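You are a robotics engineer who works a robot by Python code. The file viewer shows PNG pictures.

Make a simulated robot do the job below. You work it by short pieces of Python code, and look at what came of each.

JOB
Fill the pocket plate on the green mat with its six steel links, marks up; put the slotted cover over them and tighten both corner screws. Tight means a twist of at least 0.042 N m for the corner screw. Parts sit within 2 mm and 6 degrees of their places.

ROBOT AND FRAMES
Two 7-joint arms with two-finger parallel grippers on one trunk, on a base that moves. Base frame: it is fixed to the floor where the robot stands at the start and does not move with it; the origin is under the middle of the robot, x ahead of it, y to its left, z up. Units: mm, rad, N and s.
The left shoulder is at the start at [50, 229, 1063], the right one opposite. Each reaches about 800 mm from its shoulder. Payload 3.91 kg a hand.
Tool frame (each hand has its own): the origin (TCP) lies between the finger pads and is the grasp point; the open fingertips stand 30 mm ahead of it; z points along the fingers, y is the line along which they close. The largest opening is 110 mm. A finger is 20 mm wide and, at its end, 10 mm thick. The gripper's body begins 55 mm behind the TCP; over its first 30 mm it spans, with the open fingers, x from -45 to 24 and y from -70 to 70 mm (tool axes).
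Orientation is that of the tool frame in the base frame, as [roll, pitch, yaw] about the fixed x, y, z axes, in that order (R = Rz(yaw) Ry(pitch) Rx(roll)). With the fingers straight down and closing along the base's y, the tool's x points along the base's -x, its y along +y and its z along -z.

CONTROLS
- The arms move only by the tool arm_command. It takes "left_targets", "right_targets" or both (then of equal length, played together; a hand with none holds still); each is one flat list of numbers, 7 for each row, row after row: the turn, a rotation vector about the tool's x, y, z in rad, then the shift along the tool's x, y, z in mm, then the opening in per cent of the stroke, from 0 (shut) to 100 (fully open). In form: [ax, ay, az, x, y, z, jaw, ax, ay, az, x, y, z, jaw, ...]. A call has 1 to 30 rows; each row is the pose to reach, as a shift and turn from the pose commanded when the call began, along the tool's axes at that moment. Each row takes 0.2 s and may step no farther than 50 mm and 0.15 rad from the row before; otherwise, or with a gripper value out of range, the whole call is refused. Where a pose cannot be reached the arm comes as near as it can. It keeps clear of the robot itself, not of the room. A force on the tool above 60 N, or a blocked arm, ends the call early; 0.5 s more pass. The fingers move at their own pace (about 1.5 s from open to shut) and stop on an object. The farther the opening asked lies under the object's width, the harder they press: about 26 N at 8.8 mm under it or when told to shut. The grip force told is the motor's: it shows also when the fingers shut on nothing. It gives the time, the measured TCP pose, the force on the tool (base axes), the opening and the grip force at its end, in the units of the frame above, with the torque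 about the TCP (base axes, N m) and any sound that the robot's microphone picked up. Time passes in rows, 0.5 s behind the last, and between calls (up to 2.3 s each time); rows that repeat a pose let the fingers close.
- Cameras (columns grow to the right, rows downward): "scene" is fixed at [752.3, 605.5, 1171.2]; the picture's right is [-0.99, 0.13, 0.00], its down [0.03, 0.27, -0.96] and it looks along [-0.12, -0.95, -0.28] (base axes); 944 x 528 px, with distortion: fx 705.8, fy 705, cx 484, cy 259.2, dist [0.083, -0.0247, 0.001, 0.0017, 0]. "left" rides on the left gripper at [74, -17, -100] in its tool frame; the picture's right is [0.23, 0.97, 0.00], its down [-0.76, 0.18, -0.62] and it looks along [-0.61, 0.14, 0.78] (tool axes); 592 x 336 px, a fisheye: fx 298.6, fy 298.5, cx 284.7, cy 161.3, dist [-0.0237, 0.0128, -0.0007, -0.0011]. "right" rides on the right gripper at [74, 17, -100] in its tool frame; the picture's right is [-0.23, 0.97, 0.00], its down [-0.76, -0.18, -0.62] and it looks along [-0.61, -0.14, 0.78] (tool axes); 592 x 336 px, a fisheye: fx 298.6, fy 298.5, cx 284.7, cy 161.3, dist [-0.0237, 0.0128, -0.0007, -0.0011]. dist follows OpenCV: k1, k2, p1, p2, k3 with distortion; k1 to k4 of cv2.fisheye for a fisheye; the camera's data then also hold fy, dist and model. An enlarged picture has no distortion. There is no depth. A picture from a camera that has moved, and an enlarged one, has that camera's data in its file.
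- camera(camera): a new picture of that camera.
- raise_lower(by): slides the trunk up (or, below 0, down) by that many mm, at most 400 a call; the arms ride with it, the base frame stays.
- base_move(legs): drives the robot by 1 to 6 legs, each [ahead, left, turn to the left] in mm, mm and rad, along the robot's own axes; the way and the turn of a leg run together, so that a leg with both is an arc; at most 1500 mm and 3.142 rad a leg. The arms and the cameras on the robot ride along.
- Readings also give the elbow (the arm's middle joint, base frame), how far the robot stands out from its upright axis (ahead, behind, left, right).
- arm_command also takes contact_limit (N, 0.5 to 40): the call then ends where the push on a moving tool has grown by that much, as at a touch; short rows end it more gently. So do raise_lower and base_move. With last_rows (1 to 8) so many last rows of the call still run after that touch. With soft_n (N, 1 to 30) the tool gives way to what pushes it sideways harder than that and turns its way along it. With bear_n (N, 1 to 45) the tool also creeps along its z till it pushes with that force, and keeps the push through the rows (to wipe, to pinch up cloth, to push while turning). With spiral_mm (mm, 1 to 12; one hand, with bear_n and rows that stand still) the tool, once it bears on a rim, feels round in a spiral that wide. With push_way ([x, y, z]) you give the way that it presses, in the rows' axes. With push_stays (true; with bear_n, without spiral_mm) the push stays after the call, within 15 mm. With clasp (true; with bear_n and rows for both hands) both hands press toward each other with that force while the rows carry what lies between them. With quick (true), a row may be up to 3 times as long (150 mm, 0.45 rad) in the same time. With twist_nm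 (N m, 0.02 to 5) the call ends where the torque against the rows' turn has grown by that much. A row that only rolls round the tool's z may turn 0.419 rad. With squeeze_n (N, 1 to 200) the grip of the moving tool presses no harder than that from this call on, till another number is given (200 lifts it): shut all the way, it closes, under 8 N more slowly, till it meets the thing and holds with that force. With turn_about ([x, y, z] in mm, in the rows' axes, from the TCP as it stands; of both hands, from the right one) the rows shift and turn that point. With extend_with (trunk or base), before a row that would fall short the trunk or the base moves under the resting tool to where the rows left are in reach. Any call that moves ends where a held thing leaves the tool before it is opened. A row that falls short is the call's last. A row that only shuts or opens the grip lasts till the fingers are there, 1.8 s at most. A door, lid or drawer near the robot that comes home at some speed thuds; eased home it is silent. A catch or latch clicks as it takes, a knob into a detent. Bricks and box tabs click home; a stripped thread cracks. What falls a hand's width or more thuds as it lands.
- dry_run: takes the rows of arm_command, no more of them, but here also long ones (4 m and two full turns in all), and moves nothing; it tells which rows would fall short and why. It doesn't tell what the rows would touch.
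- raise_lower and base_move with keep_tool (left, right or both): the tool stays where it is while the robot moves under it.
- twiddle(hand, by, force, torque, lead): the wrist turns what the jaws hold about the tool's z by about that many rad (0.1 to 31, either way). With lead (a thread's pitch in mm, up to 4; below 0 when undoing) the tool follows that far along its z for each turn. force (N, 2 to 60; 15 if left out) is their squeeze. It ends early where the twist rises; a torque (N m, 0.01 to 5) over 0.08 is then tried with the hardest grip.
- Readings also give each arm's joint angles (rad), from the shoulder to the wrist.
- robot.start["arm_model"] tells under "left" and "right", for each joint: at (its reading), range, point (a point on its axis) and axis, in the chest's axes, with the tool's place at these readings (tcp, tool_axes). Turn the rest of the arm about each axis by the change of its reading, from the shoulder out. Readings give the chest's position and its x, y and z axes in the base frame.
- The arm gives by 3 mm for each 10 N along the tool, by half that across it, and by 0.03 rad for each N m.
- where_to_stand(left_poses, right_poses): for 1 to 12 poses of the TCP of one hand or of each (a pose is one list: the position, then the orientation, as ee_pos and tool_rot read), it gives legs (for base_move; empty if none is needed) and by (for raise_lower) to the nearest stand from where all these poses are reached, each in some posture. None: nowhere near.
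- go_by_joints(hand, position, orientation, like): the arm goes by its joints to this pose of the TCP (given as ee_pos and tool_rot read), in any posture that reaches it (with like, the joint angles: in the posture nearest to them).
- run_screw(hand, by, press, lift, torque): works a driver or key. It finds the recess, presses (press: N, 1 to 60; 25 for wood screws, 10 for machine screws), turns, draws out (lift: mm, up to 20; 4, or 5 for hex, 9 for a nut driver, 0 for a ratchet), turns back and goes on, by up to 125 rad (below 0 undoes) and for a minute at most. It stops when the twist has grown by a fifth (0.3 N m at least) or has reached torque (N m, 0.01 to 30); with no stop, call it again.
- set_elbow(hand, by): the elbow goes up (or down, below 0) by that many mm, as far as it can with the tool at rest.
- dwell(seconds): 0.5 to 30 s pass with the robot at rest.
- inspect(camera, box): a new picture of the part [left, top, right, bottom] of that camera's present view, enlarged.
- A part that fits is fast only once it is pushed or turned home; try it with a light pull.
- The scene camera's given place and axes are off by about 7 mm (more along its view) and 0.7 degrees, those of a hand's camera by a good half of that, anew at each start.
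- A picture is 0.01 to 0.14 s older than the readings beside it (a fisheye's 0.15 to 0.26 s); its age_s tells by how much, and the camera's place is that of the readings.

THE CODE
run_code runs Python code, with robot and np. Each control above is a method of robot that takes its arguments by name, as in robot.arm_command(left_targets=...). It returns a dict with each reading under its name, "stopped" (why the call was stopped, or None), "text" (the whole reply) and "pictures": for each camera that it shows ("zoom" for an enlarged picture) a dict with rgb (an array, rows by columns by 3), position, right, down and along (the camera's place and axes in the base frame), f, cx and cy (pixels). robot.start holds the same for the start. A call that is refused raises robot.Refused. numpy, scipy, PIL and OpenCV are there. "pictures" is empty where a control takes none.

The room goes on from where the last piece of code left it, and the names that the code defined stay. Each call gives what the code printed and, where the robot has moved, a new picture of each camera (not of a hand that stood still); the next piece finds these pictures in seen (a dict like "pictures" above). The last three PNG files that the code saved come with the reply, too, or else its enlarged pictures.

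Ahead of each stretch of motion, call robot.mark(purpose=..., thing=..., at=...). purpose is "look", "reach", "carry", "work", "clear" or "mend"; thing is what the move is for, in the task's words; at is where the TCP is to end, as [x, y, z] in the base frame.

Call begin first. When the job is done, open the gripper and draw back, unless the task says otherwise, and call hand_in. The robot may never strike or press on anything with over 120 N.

Request:
begin()

```text
The code runs in /workdir/runs/start0.
time_s: 0.0
left_ee_pos: [392.4, 137.6, 1045.6]
left_tool_rot: [3.141, 0.0, -3.14]
left_contact_force: [0.5, -0.8, 0.4]
left_ft_torque: [0.0, -0.01, -0.02]
left_grip_width: 109.8
left_gripper_force: 0.0
left_joint angles: [1.84, 0.66, -1.326, 1.868, -1.234, 1.89, -1.854]
left_elbow: [295.7, 406.1, 1135.2]
right_ee_pos: [394.5, -131.5, 1041.8]
right_tool_rot: [-3.141, 0.001, -3.141]
right_contact_force: [0.6, -0.4, 0.9]
right_ft_torque: [-0.01, 0.03, 0.01]
right_grip_width: 110.0
right_gripper_force: 0.1
right_joint angles: [1.679, 0.6, -1.14, 1.862, -1.325, 2.011, -1.806]
right_elbow: [315.3, -388.8, 1098.0]
trunk travel left (down, up): [-283.0, 220.0]
robot x, y, heading: [3.1, 0.3, -0.004]
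stands out: [440.0, 295.0, 468.0, 457.0]
chest position: [-0.1, -0.1, 1063.4]
chest axes: [[1.0, 0.0, 0.0], [0.0, 1.0, 0.0], [0.0, 0.0, 1.0]]
at 0 s; pictures: scene, right, left
```

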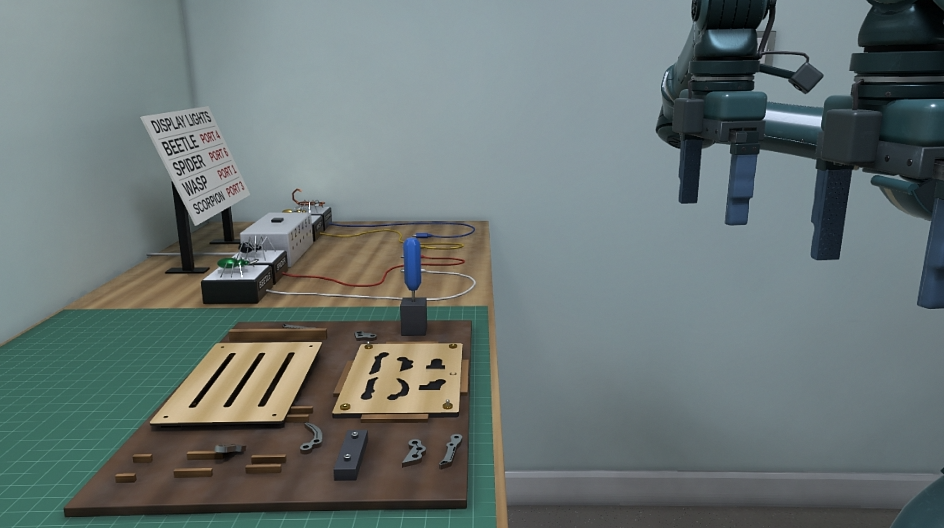

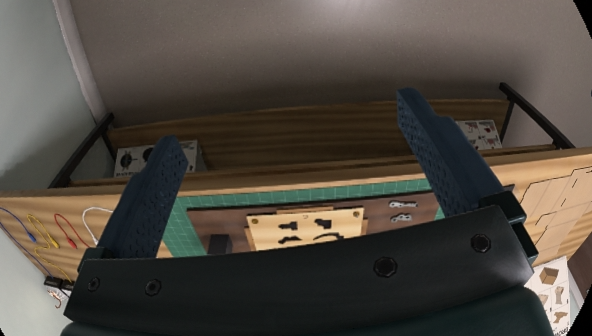

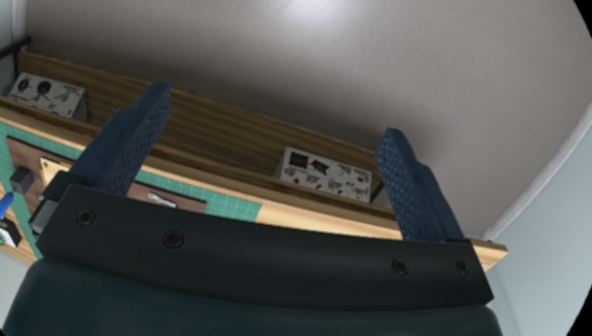

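```python
print(robot.start.keys())
print(robot.start['arm_model'])
for k,p in robot.start['pictures'].items():
    print(k,{a:b for a,b in p.items() if a!='rgb'})
from PIL import Image
def save(p,n):
    Image.fromarray(p['rgb'] if isinstance(p,dict) else p).save(n)
Z={}
for n,b in dict(a=[320,320,480,430],b=[290,400,480,500],c=[100,400,300,510]).items():
    r=robot.inspect(camera='scene',box=b)
    Z[n]=r['pictures']['zoom']; save(Z[n],n+'.png')
    print({a:b for a,b in Z[n].items() if a!='rgb'},Z[n]['rgb'].shape)
```

```text
dict_keys(['stopped', 'text', 'time_s', 'left_ee_pos', 'left_tool_rot', 'left_contact_force', 'left_ft_torque', 'left_grip_width', 'left_gripper_force', 'left_joint angles', 'left_elbow', 'right_ee_pos', 'right_tool_rot', 'right_contact_force', 'right_ft_torque', 'right_grip_width', 'right_gripper_force', 'right_joint angles', 'right_elbow', 'trunk travel left (down, up)', 'robot x, y, heading', 'stands out', 'chest position', 'chest axes', 'pictures', 'arm_model'])
{'left': {'at': [1.8394, 0.66061, -1.32593, 1.8668, -1.23342, 1.88967, -1.85267], 'range': [[-1.15192, 2.96706], [-0.40143, 2.56563], [-2.56563, 2.56563], [0.03491, 2.51327], [-2.86234, 2.86234], [-2.00713, 2.00713], [-3.00197, 3.00197]], 'point': [[50.0, 164.6, 0.0], [50.0, 229.0, 0.0], [120.8, 286.1, 19.5], [296.2, 403.9, 72.8], [339.2, 323.6, 109.2], [393.3, 137.6, 173.1], [393.4, 137.6, 118.1]], 'axis': [[0.0, -1.0, 0.0], [-0.2654, 0.0, 0.9641], [-0.7613, -0.6136, -0.2096], [0.4009, -0.1914, -0.8959], [-0.2653, 0.9118, -0.3135], [0.9601, 0.2796, 0.0004], [-0.0004, -0.0001, 1.0]], 'slides': [False, False, False, False, False, False, False], 'tcp': [393.4, 137.7, -16.9], 'tool_axes': [[-1.0, -0.0014, -0.0004], [-0.0014, 1.0, 0.0001], [0.0004, 0.0001, -1.0]]}, 'right': {'at': [1.67883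, 0.60109, -1.13987, 1.86209, -1.32488, 2.00992, -1.80589], 'range': [[-1.15192, 2.96706], [-0.40143, 2.56563], [-2.56563, 2.56563], [0.03491, 2.51327], [-2.86234, 2.86234], [-2.00713, 2.00713], [-3.00197, 3.00197]], 'point': [[50.0, -164.6, 0.0], [50.0, -229.0, 0.0], [126.3, -281.6, 8.3], [313.5, -389.3, 37.0], [352.1, -311.4, 82.2], [395.1, -131.8, 169.0], [395.1, -131.8, 114.0]], 'axis': [[0.0, -1.0, 0.0], [0.1078, 0.0, -0.9942], [0.8199, -0.5656, 0.0889], [-0.3328, -0.3445, 0.8778], [0.2108, 0.8802, 0.4253], [-0.9725, 0.2329, 0.0001], [0.0, 0.0002, -1.0]], 'slides': [False, False, False, False, False, False, False], 'tcp': [395.1, -131.8, -21.0], 'tool_axes': [[-1.0, 0.0, 0.0], [0.0, 1.0, 0.0002], [0.0, 0.0002, -1.0]]}}
scene {'position': array([ 752.3,  605.5, 1171.2]), 'right': array([-0.9921,  0.1257,  0.    ]), 'down': array([ 0.0346,  0.2729, -0.9614]), 'along': array([-0.1209, -0.9538, -0.275 ]), 'f': 705.8, 'cx': 484.0, 'cy': 259.2, 'fy': 705.0, 'dist': array([ 0.083 , -0.0247,  0.001 ,  0.0017,  0.    ]), 'model': 'radial', 'age_s': 0.031}
right {'position': array([ 319.6, -115.3, 1142.9]), 'right': array([2.280e-01, 9.737e-01, 2.000e-04]), 'down': array([ 0.7617, -0.1785,  0.6228]), 'along': array([ 0.6065, -0.1417, -0.7824]), 'f': 298.6, 'cx': 284.7, 'cy': 161.3, 'fy': 298.5, 'dist': array([-0.0237,  0.0128, -0.0007, -0.0011]), 'model': 'fisheye', 'age_s': 0.235}
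left {'position': array([ 320.5,  120.8, 1145.6]), 'right': array([-2.281e-01,  9.736e-01, -2.000e-04]), 'down': array([0.7623, 0.1788, 0.622 ]), 'along': array([ 0.6056,  0.1417, -0.783 ]), 'f': 298.6, 'cx': 284.7, 'cy': 161.3, 'fy': 298.5, 'dist': array([-0.0237,  0.0128, -0.0007, -0.0011]), 'model': 'fisheye', 'age_s': 0.18}
{'position': array([ 752.3,  605.5, 1171.2]), 'right': array([-0.9921,  0.1257,  0.    ]), 'down': array([ 0.0346,  0.2729, -0.9614]), 'along': array([-0.1209, -0.9538, -0.275 ]), 'f': 3372.1, 'cx': 871.7, 'cy': -289.6, 'age_s': 0.031} (523, 944, 3)
{'position': array([ 752.3,  605.5, 1171.2]), 'right': array([-0.9921,  0.1257,  0.    ]), 'down': array([ 0.0346,  0.2729, -0.9614]), 'along': array([-0.1209, -0.9538, -0.275 ]), 'f': 3536.5, 'cx': 964.3, 'cy': -686.5, 'age_s': 0.031} (523, 944, 3)
{'position': array([ 752.3,  605.5, 1171.2]), 'right': array([-0.9921,  0.1257,  0.    ]), 'down': array([ 0.0346,  0.2729, -0.9614]), 'along': array([-0.1209, -0.9538, -0.275 ]), 'f': 3364.6, 'cx': 1800.4, 'cy': -656.0, 'age_s': 0.031} (523, 944, 3)
at 0 s; pictures: a.png, b.png, c.png
```

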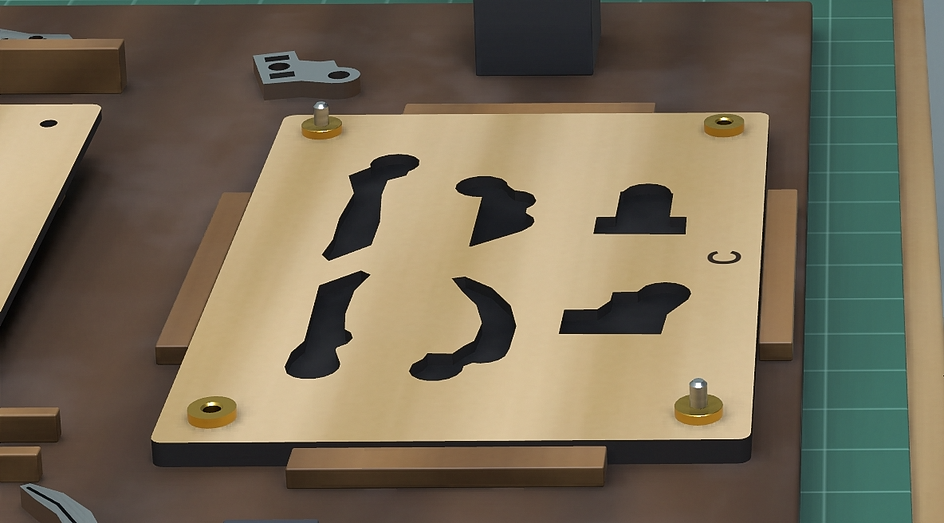

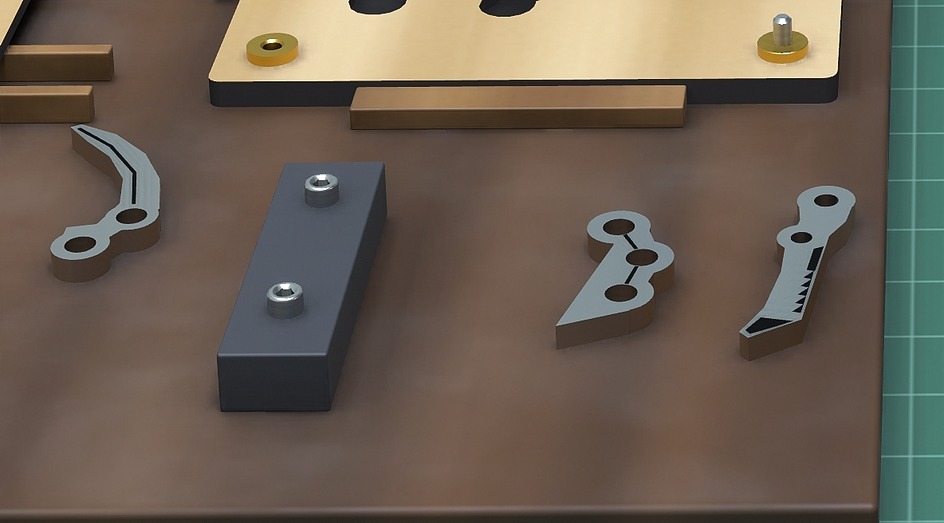

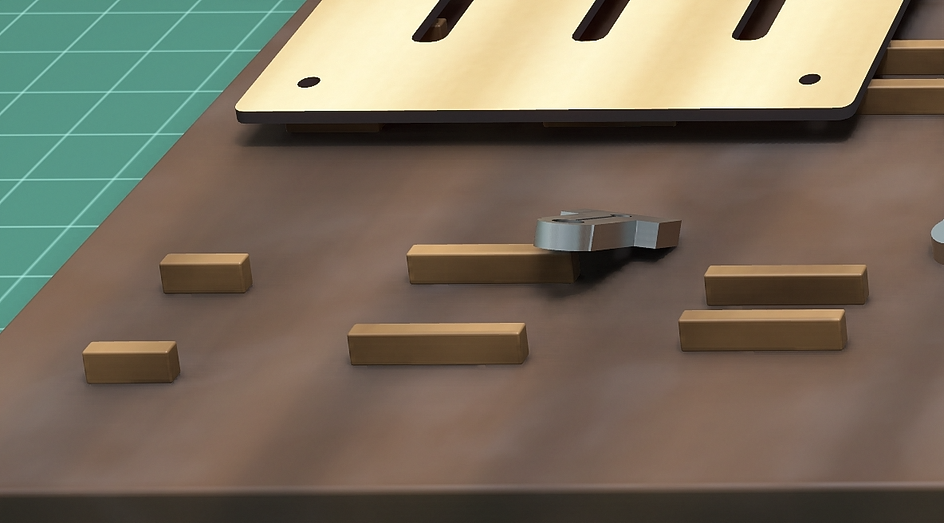

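```python
for n,b in dict(d=[215,305,385,365],e=[370,225,460,345],f=[140,320,340,435]).items():
    r=robot.inspect(camera='scene',box=b)
    Z[n]=r['pictures']['zoom']; save(Z[n],n+'.png')
    print({a:b for a,b in Z[n].items() if a!='rgb'},Z[n]['rgb'].shape)
```

```text
{'position': array([ 752.3,  605.5, 1171.2]), 'right': array([-0.9921,  0.1257,  0.    ]), 'down': array([ 0.0346,  0.2729, -0.9614]), 'along': array([-0.1209, -0.9538, -0.275 ]), 'f': 3974.7, 'cx': 1499.9, 'cy': -163.3, 'age_s': 0.031} (523, 944, 3)
{'position': array([ 752.3,  605.5, 1171.2]), 'right': array([-0.9921,  0.1257,  0.    ]), 'down': array([ 0.0346,  0.2729, -0.9614]), 'along': array([-0.1209, -0.9538, -0.275 ]), 'f': 3076.8, 'cx': 772.3, 'cy': 149.0, 'age_s': 0.031} (523, 944, 3)
{'position': array([ 752.3,  605.5, 1171.2]), 'right': array([-0.9921,  0.1257,  0.    ]), 'down': array([ 0.0346,  0.2729, -0.9614]), 'along': array([-0.1209, -0.9538, -0.275 ]), 'f': 3214.2, 'cx': 1568.4, 'cy': -272.0, 'age_s': 0.031} (523, 944, 3)
at 0 s; pictures: d.png, e.png, f.png
```

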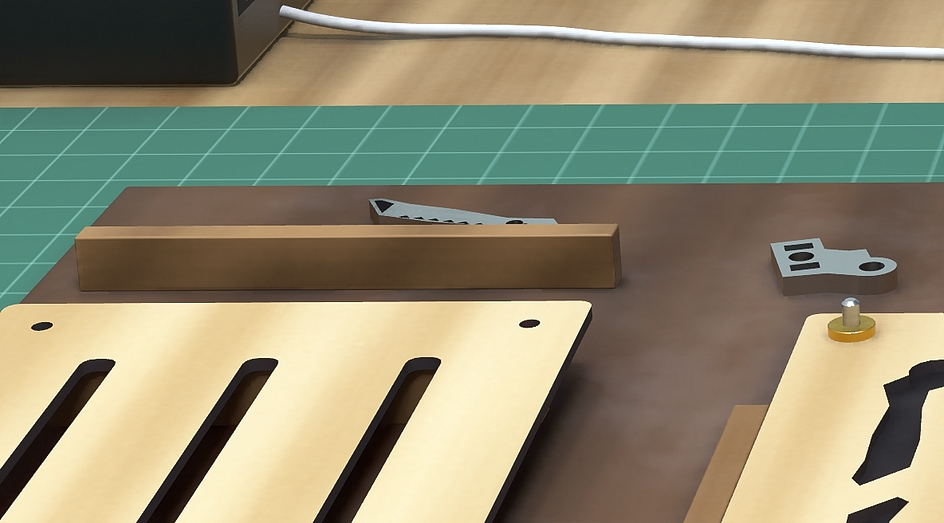

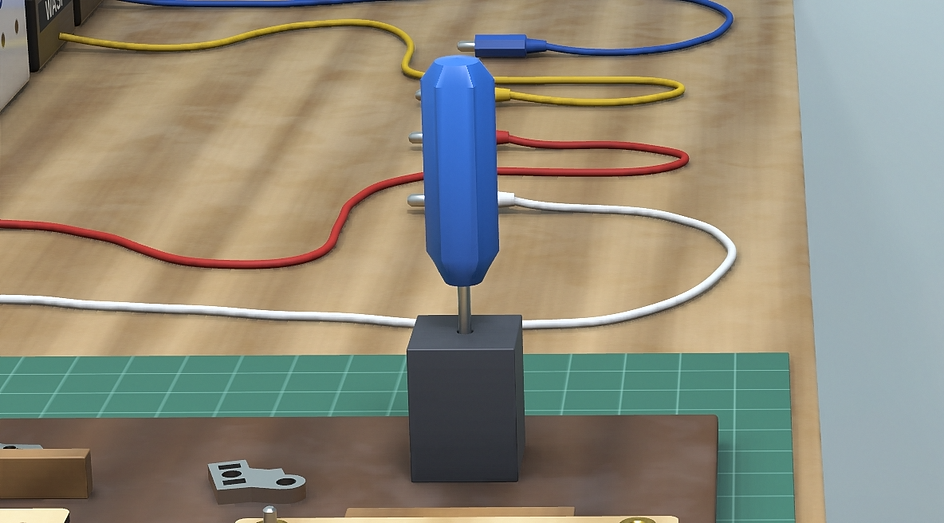

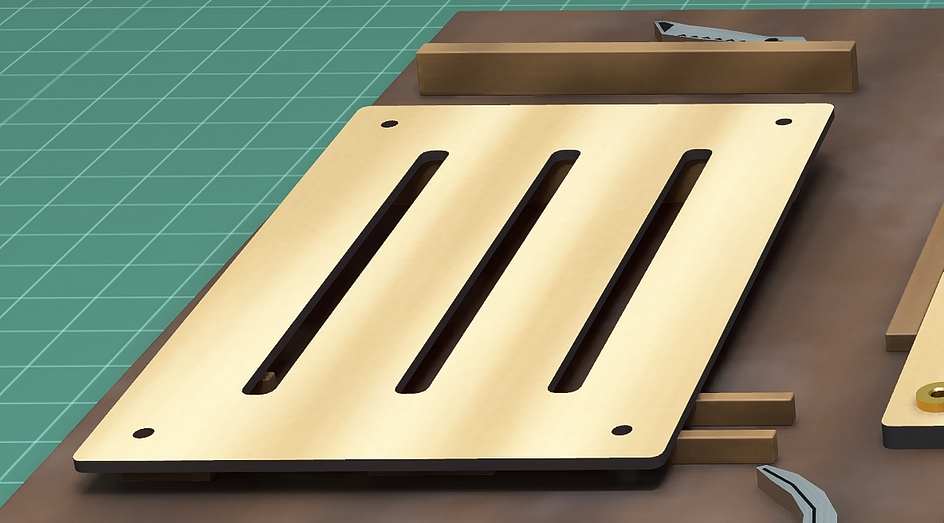

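```python
for n,(c,b) in dict(g=('right',[235,185,385,265]),h=('right',[350,175,450,235]),i=('scene',[195,430,265,470])).items():
    r=robot.inspect(camera=c,box=b)
    Z[n]=r['pictures']['zoom']; save(Z[n],n+'.png')
    print({a:b for a,b in Z[n].items() if a!='rgb'},Z[n]['rgb'].shape)
```

```text
{'position': array([ 319.6, -115.3, 1142.9]), 'right': array([2.280e-01, 9.737e-01, 2.000e-04]), 'down': array([ 0.7617, -0.1785,  0.6228]), 'along': array([ 0.6065, -0.1417, -0.7824]), 'f': 1090.6, 'cx': 191.8, 'cy': 45.4, 'age_s': 0.235} (592, 592, 3)
{'position': array([ 319.6, -115.3, 1142.9]), 'right': array([2.280e-01, 9.737e-01, 2.000e-04]), 'down': array([ 0.7617, -0.1785,  0.6228]), 'along': array([ 0.6065, -0.1417, -0.7824]), 'f': 1421.7, 'cx': -316.5, 'cy': 59.8, 'age_s': 0.235} (592, 592, 3)
{'position': array([ 752.3,  605.5, 1171.2]), 'right': array([-0.9921,  0.1257,  0.    ]), 'down': array([ 0.0346,  0.2729, -0.9614]), 'along': array([-0.1209, -0.9538, -0.275 ]), 'f': 9249.2, 'cx': 3754.1, 'cy': -2203.2, 'age_s': 0.031} (523, 944, 3)
at 0 s; pictures: g.png, h.png, i.png
```

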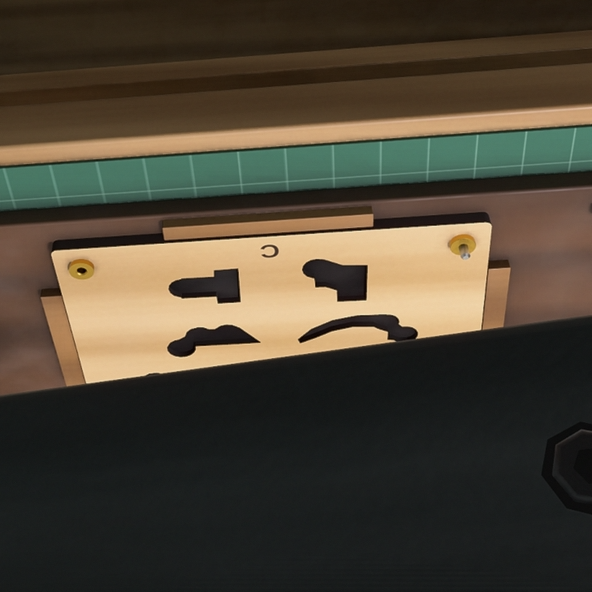

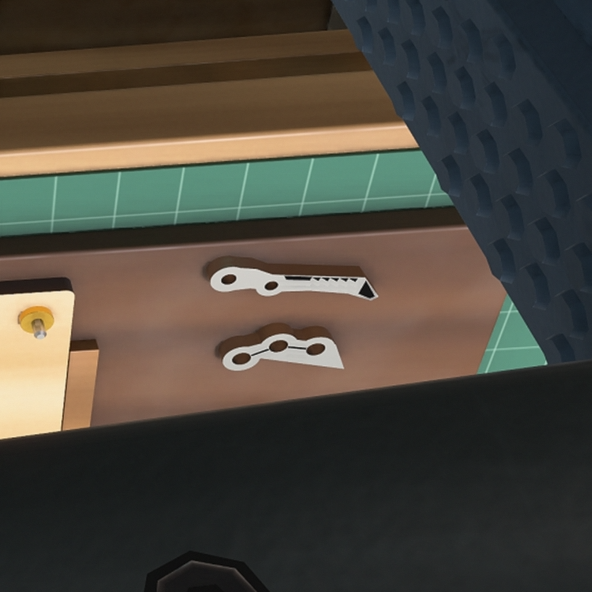

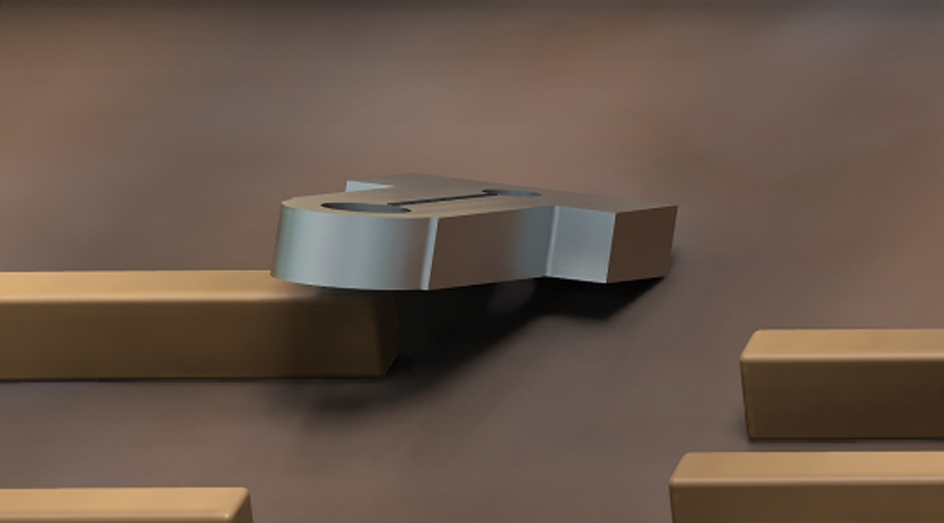

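```python
import cv2
from scipy.spatial.transform import Rotation as Rot
from scipy.optimize import least_squares
np.set_printoptions(precision=2,suppress=True,linewidth=160)
def camR(p): 
    M=np.array([p['right'],p['down'],p['along']],float).T
    U,_,V=np.linalg.svd(M); return U@V
def ray(p,u,v):
    f=p['f'];fy=p.get('fy',f)
    K=np.array([[f,0,p['cx']],[0,fy,p['cy']],[0,0,1]])
    m=p.get('model')
    pt=np.array([[[u,v]]],float)
    if m=='fisheye': x=cv2.fisheye.undistortPoints(pt,K,np.array(p['dist'],float)).ravel()
    elif m=='radial': x=cv2.undistortPoints(pt,K,np.array(p['dist'],float)).ravel()
    else: x=[(u-p['cx'])/f,(v-p['cy'])/fy]
    d=camR(p)@np.array([x[0],x[1],1]); return np.array(p['position'],float),d/np.linalg.norm(d)
def proj(p,P):
    P=np.asarray(P,float); sh=P.shape[:-1]
    c=(P.reshape(-1,3)-p['position'])@camR(p)
    x=c[:,0]/c[:,2];y=c[:,1]/c[:,2];m=p.get('model')
    if m=='fisheye':
        r=np.hypot(c[:,0],c[:,1])+1e-12;t=np.arctan2(r,c[:,2]);k=p['dist']
        td=t*(1+k[0]*t**2+k[1]*t**4+k[2]*t**6+k[3]*t**8);x=c[:,0]/r*td;y=c[:,1]/r*td
    elif m=='radial':
        k1,k2,p1,p2,k3=p['dist'];r2=x*x+y*y;s=1+k1*r2+k2*r2**2+k3*r2**3
        x,y=x*s+2*p1*x*y+p2*(r2+2*x*x),y*s+p1*(r2+2*y*y)+2*p2*x*y
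    return np.stack([p['f']*x+p['cx'],p.get('fy',p['f'])*y+p['cy']],-1).reshape(sh+(2,))
def onz(p,u,v,z):
    o,d=ray(p,u,v); return o+d*(z-o[2])/d[2]
def tri(*obs):
    A=np.zeros((3,3));b=np.zeros(3);L=[]
    for p,u,v in obs:
        o,d=ray(p,u,v);M=np.eye(3)-np.outer(d,d);A+=M;b+=M@o;L.append((M,o))
    X=np.linalg.solve(A,b);return X,[round(np.linalg.norm(M@(X-o)),2) for M,o in L]
print(tri((Z['a'],724,122),(Z['g'],81,270)))
print(tri((Z['a'],698,381),(Z['g'],466,257)))
print(tri((Z['a'],724,257),(Z['g'],269,251)))
print(tri((Z['b'],826,200),(Z['h'],228,279)))
print(tri((Z['b'],620,293),(Z['h'],315,349)))
print(tri((Z['a'],559,334),(Z['g'],367,299)))
```

```text
(array([ 687.2 , -252.31,  812.1 ]), [np.float64(4.8), np.float64(4.8)])
(array([707.32, -80.72, 821.88]), [np.float64(4.24), np.float64(4.24)])
(array([ 694.49, -166.02,  812.01]), [np.float64(4.54), np.float64(4.54)])
(array([703.5 , -16.78, 813.77]), [np.float64(3.7), np.float64(3.7)])
(array([745.17,  12.73, 814.7 ]), [np.float64(4.22), np.float64(4.22)])
(array([ 736.99, -127.26,  812.93]), [np.float64(4.74), np.float64(4.74)])
at 0 s; pictures: none, as the robot has not moved
```

```python
def ortho(ps,x0,x1,y0,y1,z,s=3,grid=20):
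    # image: up=+x, left=+y
    if isinstance(ps,dict): ps=[ps]
    xs=x1-np.arange(int((x1-x0)*s))/s; ys=y1-np.arange(int((y1-y0)*s))/s
    Y,X=np.meshgrid(ys,xs);P=np.stack([X,Y,np.full_like(X,z)],-1)
    out=np.zeros(X.shape+(3,),np.uint8)
    for p in ps:
        uv=proj(p,P).astype(np.float32);h,w=p['rgb'].shape[:2]
        im=cv2.remap(p['rgb'],uv[...,0],uv[...,1],cv2.INTER_CUBIC)
        m=(uv[...,0]>1)&(uv[...,0]<w-2)&(uv[...,1]>1)&(uv[...,1]<h-2);out[m]=im[m]
    if grid:
        o2=out.copy()
        for x in np.arange(np.ceil(x0/grid)*grid,x1,grid):
            r=int(round((x1-x)*s));cv2.line(o2,(0,r),(out.shape[1],r),(0,255,255),1);cv2.putText(out,'%d'%x,(0,r-2),0,.4,(255,255,0),1);cv2.putText(o2,'%d'%x,(0,r-2),0,.4,(255,255,0),1)
        for y in np.arange(np.ceil(y0/grid)*grid,y1,grid):
            c=int(round((y1-y)*s));cv2.line(o2,(c,0),(c,out.shape[0]),(0,255,255),1);cv2.putText(out,'%d'%y,(c+1,10),0,.4,(255,255,0),1);cv2.putText(o2,'%d'%y,(c+1,10),0,.4,(255,255,0),1)
        out=cv2.addWeighted(out,.75,o2,.25,0)
    return out
SC0=[]
for v0 in (305,370,435):
    for u0 in (70,200,330):
        SC0.append(robot.inspect(camera='scene',box=[u0,v0,u0+150,v0+83])['pictures']['zoom'])
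save(ortho(SC0,630,1080,-420,120,809,2.4),'a.png')
```

```text
at 0 s; pictures: a.png
```

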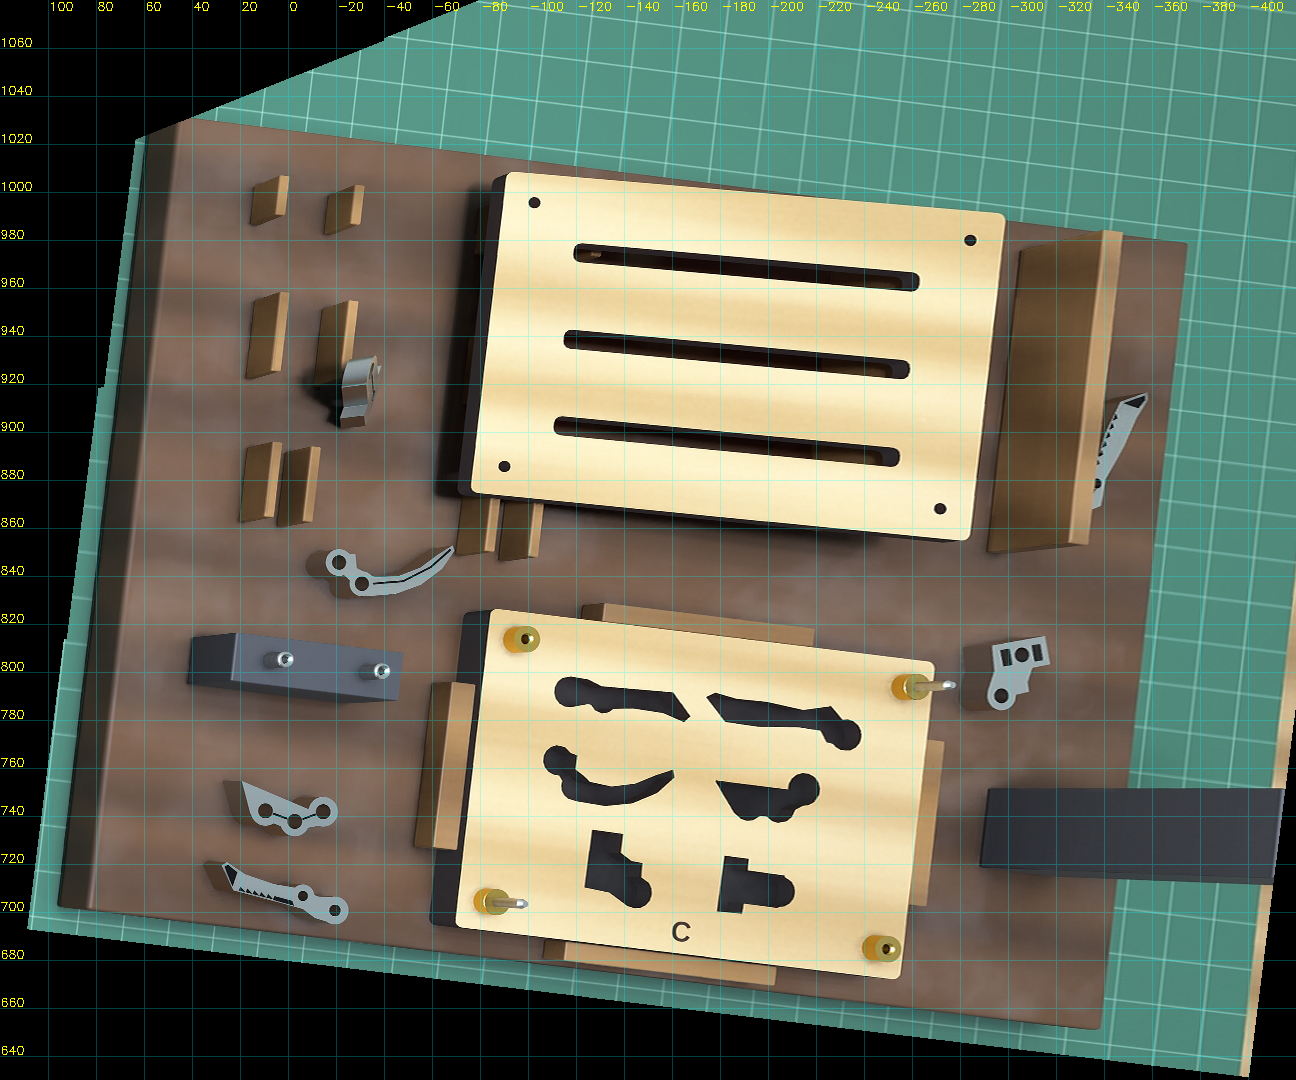

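```python
for n,(c,b) in dict(a=('scene',[660,130,790,235]),b=('scene',[790,160,944,320]),c=('right',[380,75,470,165])).items():
    r=robot.inspect(camera=c,box=b)
    Z[n+'2']=r['pictures']['zoom']; save(Z[n+'2'],n+'.png')
sc=robot.start['pictures']['scene']
print(onz(sc,505,520,790),onz(sc,490,222,790))
rc=robot.start['pictures']['right'];lc=robot.start['pictures']['left']
print(tri((rc,497,120),(lc,371,173)),tri((rc,197,141),(lc,85,89)))
for z in (0,100,200,300): print(onz(sc,895,525,z),onz(sc,940,474,z))
```

```text
[668.83  88.09 790.  ] [  529.47 -1037.99   790.  ]
(array([1019.  ,  658.5 ,  219.23]), [np.float64(2.99), np.float64(2.99)]) (array([ 944.7, -663.6,   77. ]), [np.float64(0.93), np.float64(0.93)])
[-495.54 -863.64    0.  ] [ -778.55 -1066.39     0.  ]
[-389.  -738.2  100. ] [-647.84 -923.64  100.  ]
[-282.45 -612.76  200.  ] [-517.14 -780.89  200.  ]
[-175.91 -487.32  300.  ] [-386.43 -638.14  300.  ]
at 0 s; pictures: a.png, b.png, c.png
```

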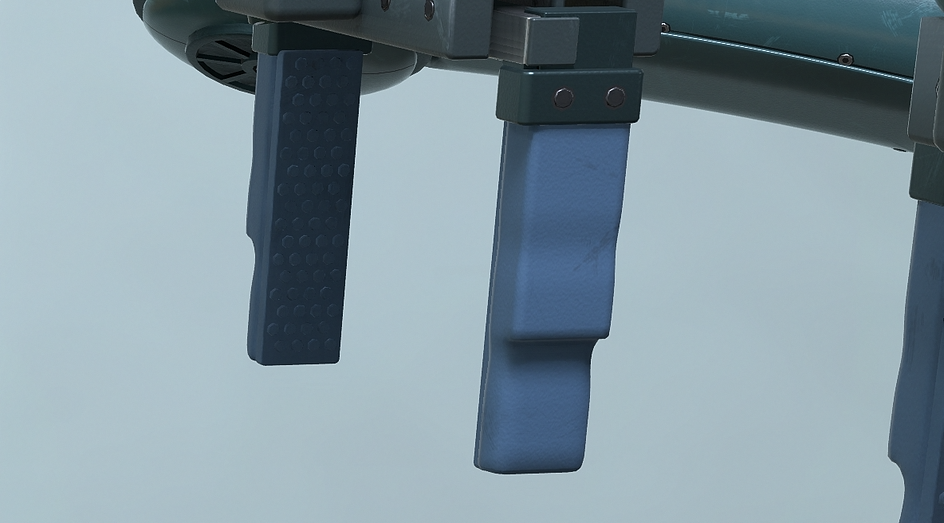

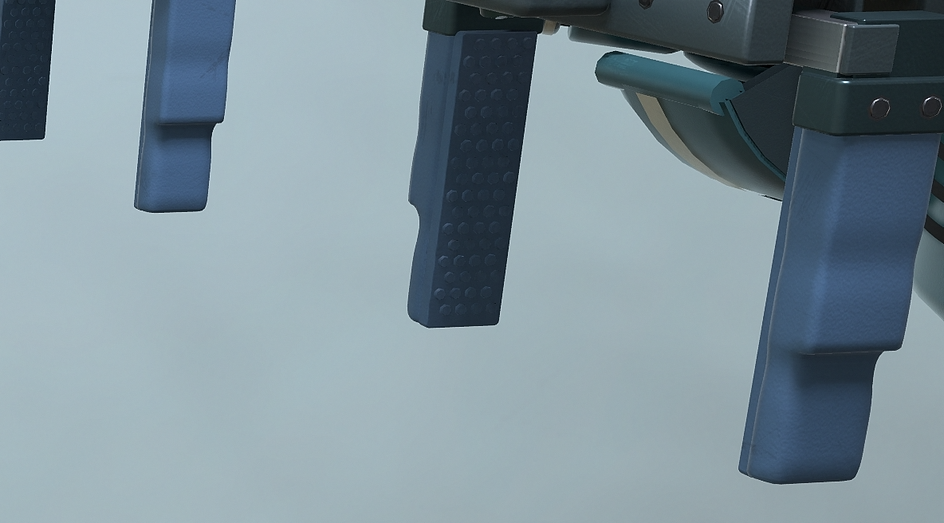

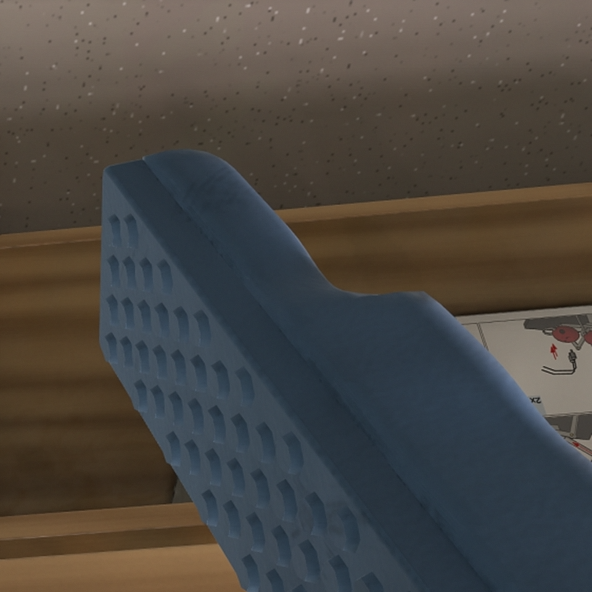

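```python
print(onz(rc,111,113,0),onz(lc,30,37,0),onz(rc,503,85,0))
print(tri((rc,115,129),(lc,21,53)))
for z in (150,200,250): print(z,onz(rc,300,104,z),onz(lc,250,101,z))
print(onz(rc,300,181,790))
pi=np.pi
def Rdown(yaw): # yaw: turn from the start orientation about +z
    return Rot.from_euler('z',yaw).as_matrix()@np.diag([-1.,1,-1])
def rpy(R): return Rot.from_matrix(R).as_euler('xyz')
def pose(p,yaw): return [float(a) for a in list(p)+list(rpy(Rdown(yaw)))]
r=robot.where_to_stand(left_poses=[pose([915,-25,836],0),pose([710,0,836],-1.57),pose([705,-195,842],-1.57)],right_poses=[pose([890,-335,836],0),pose([785,-205,842],1.57)])
print(r['text'])
r=robot.inspect(camera='scene',box=[800,420,944,528]);save(r['pictures']['zoom'],'a.png')
r=robot.inspect(camera='right',box=[40,60,300,220]);save(r['pictures']['zoom'],'b.png')
```

```text
[  715.73 -1083.63     0.  ] [  730.91 -1073.33     0.  ] [980.56 846.66   0.  ]
(array([ 731.08, -947.95,  190.47]), [np.float64(6.19), np.float64(6.19)])
150 [ 836.03 -177.28  150.  ] [840.21 109.33 150.  ]
200 [ 810.03 -174.16  200.  ] [814.11 109.9  200.  ]
250 [ 784.02 -171.04  250.  ] [788.01 110.48 250.  ]
[ 637.94 -164.61  790.  ]
legs: [[450.0, 0.0, 0.0]]
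by: 0.0
at 0 s; pictures: scene, a.png, b.png
```

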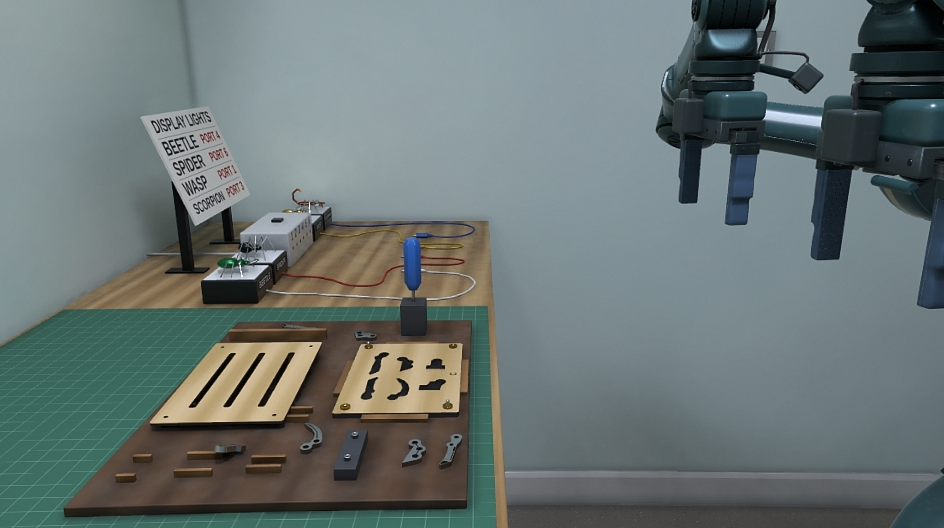

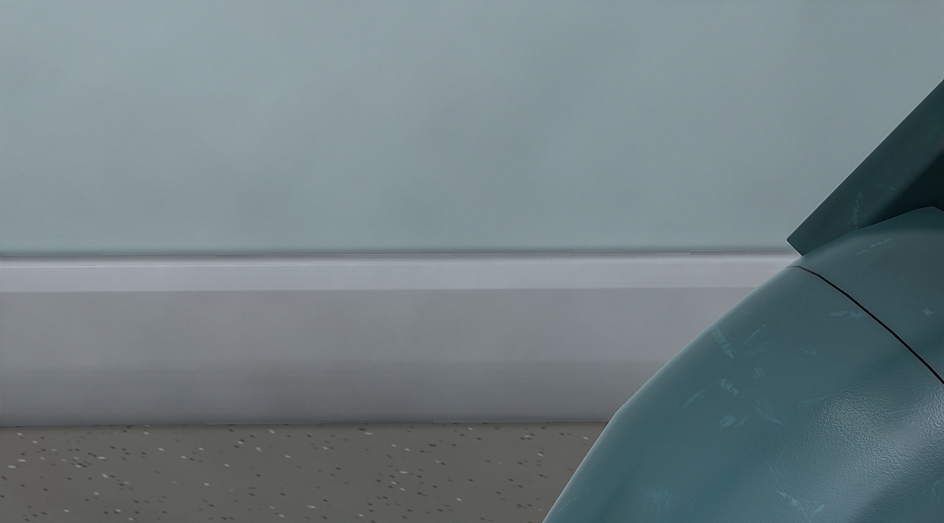

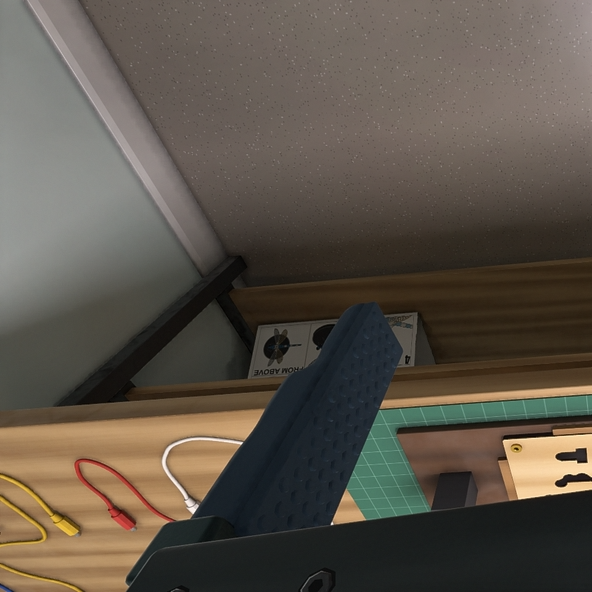

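```python
robot.mark(purpose='reach',thing='steel links',at=[782,-20,1045])
r=robot.base_move(legs=[[225,-50,-0.073]])
print(r['text']); LAST=r
def zoom(c,b): return robot.inspect(camera=c,box=[int(round(x)) for x in b])['pictures']['zoom']
def zoom_at(c,P,size=100,full=None):
    p=full or robot.camera(camera=c)['pictures'][c]
    u,v=proj(p,P);h,w=p['rgb'].shape[:2]
    sx=size;sy=size if c!='scene' else size*0.555
    u0=np.clip(u-sx/2,0,w-sx);v0=np.clip(v-sy/2,0,h-sy)
    return zoom(c,[u0,v0,u0+sx,v0+sy])
V={}
V['r1']=zoom_at('right',[750,-165,812],190);save(V['r1'],'a.png')
V['l1']=zoom_at('left',[800,-20,808],200);save(V['l1'],'b.png')
V['r1b']=zoom_at('right',[830,-320,808],130);save(V['r1b'],'c.png')
```

```text
time_s: 2.0
left_ee_pos: [628.9, 50.8, 1046.4]
left_tool_rot: [3.141, 0.001, 3.07]
left_contact_force: [0.8, -0.4, 0.4]
left_ft_torque: [-0.01, 0.02, 0.0]
left_grip_width: 109.8
left_gripper_force: 0.0
left_joint angles: [1.84, 0.66, -1.326, 1.868, -1.234, 1.89, -1.854]
left_elbow: [550.4, 321.9, 1134.3]
right_ee_pos: [610.6, -218.4, 1043.0]
right_tool_rot: [-3.14, 0.001, 3.068]
right_contact_force: [-0.1, -0.2, 1.0]
right_ft_torque: [-0.02, 0.0, 0.03]
right_grip_width: 110.0
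right_gripper_force: 0.1
right_joint angles: [1.679, 0.6, -1.14, 1.862, -1.325, 2.011, -1.806]
right_elbow: [512.4, -470.7, 1101.7]
trunk travel left (down, up): [-283.0, 220.0]
robot x, y, heading: [224.3, -54.0, -0.074]
stands out: [440.0, 295.0, 468.0, 457.0]
chest position: [226.4, -57.9, 1062.5]
chest axes: [[0.9973, -0.0732, -0.0002], [0.0732, 0.9973, 0.0001], [0.0001, -0.0001, 1.0]]
at 2 s; pictures: scene, right, left, a.png, b.png, c.png
```

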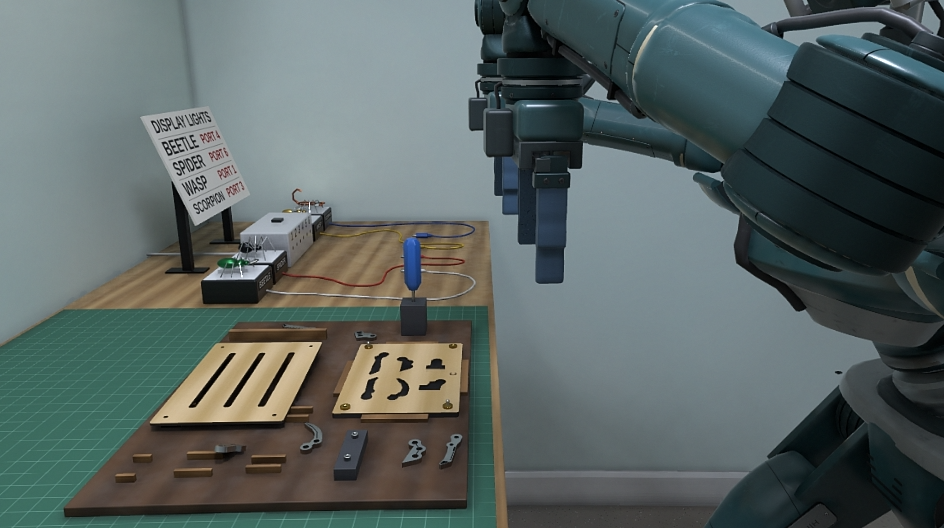

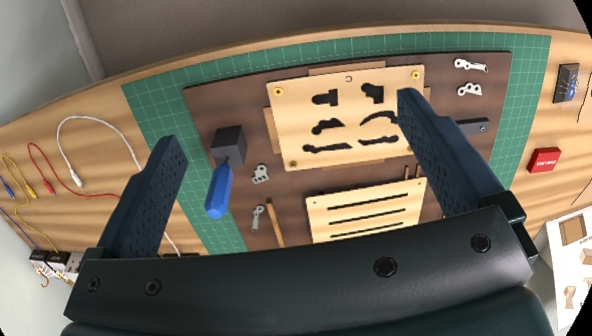

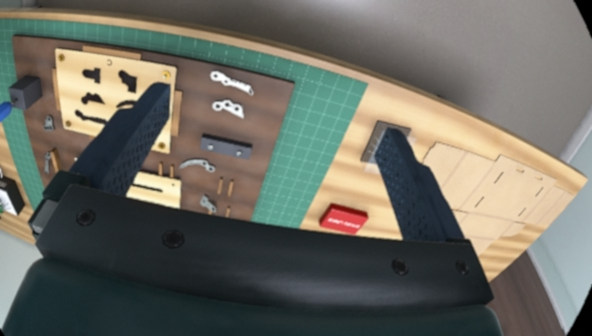

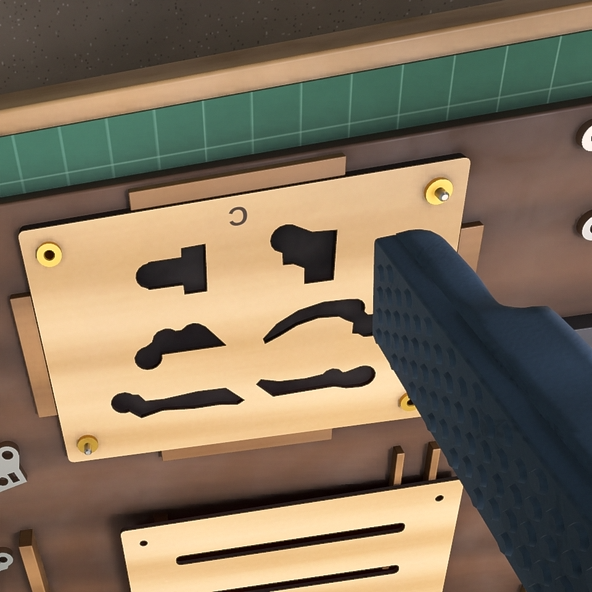

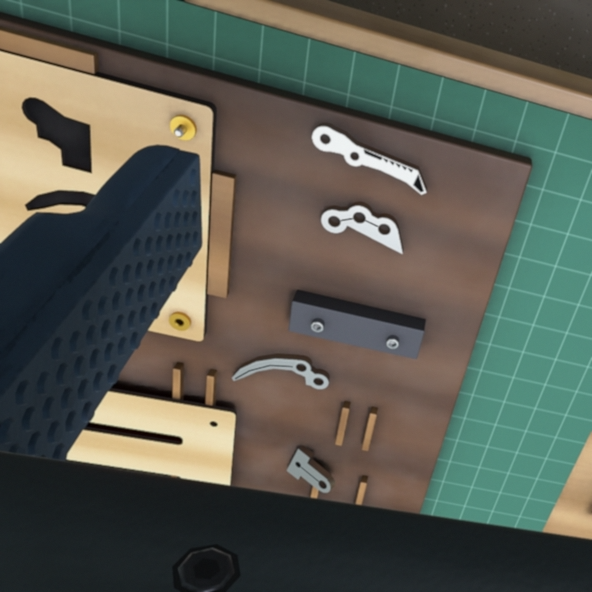

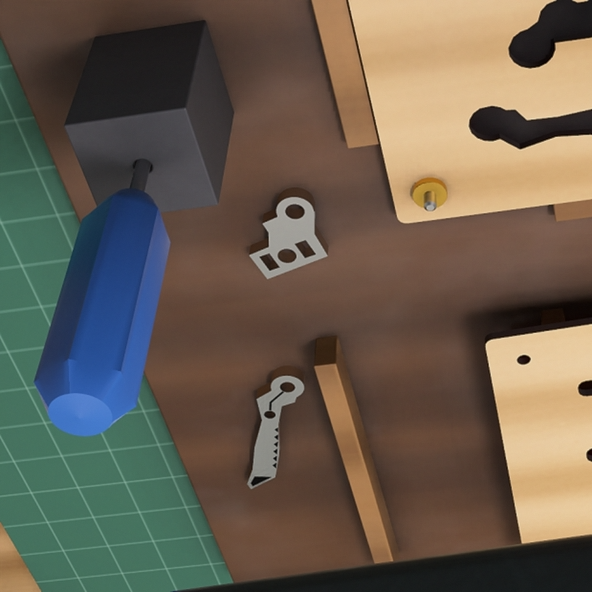

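```python
def tiles(c,box,size=96,ov=10):
    x0,y0,x1,y1=box;sy=size if c!='scene' else size*0.555
    nx=max(1,int(np.ceil((x1-x0-ov)/(size-ov))));ny=max(1,int(np.ceil((y1-y0-ov)/(sy-ov))))
    W,H=(944,528) if c=='scene' else (592,336)
    us=np.linspace(x0,x1-size,nx) if nx>1 else [(x0+x1-size)/2]
    vs=np.linspace(y0,y1-sy,ny) if ny>1 else [(y0+y1-sy)/2]
    out=[]
    for v in vs:
        for u in us:
            u_=np.clip(u,0,W-size);v_=np.clip(v,0,H-sy);out.append(zoom(c,[u_,v_,u_+size,v_+sy]))
    return out
T={}
T['r1']=tiles('right',[235,50,500,245]);T['l1']=tiles('left',[35,40,270,225]);RD={'0':robot.start,'1':LAST}
print(len(T['r1']),len(T['l1']))
print(tri((V['r1'],443,195),(V['l1'],177,131)),tri((V['r1'],439,498),(V['l1'],214,424)),tri((V['r1'],49,255),(Z['g'],81,270)))
save(ortho(T['r1'],650,1000,-380,60,809,3),'a.png');save(ortho(T['l1'],650,1000,-380,60,809,3),'b.png')
s=seen['scene']
for uv in [(707,527),(768,458),(840,392),(740,262)]:
    o,d=ray(s,*uv);print([ (o+d*(y-o[1])/d[1]) for y in (-70,-150)])
```

```text
9 9
(array([697.2 , -83.42, 833.95]), [np.float64(0.35), np.float64(0.35)]) (array([878.43, -84.57, 829.31]), [np.float64(1.14), np.float64(1.14)]) (array([ 677.34, -248.33,  827.08]), [np.float64(1.0), np.float64(1.0)])
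[array([407.67, -70.  , 645.55]), array([ 366.86, -150.  ,  583.29])]
[array([342.88, -70.  , 730.56]), array([ 294.39, -150.  ,  678.38])]
[array([268.25, -70.  , 808.61]), array([ 210.92, -150.  ,  765.67])]
[array([397.86, -70.  , 963.8 ]), array([ 355.89, -150.  ,  939.23])]
at 2 s; pictures: a.png, b.png
```

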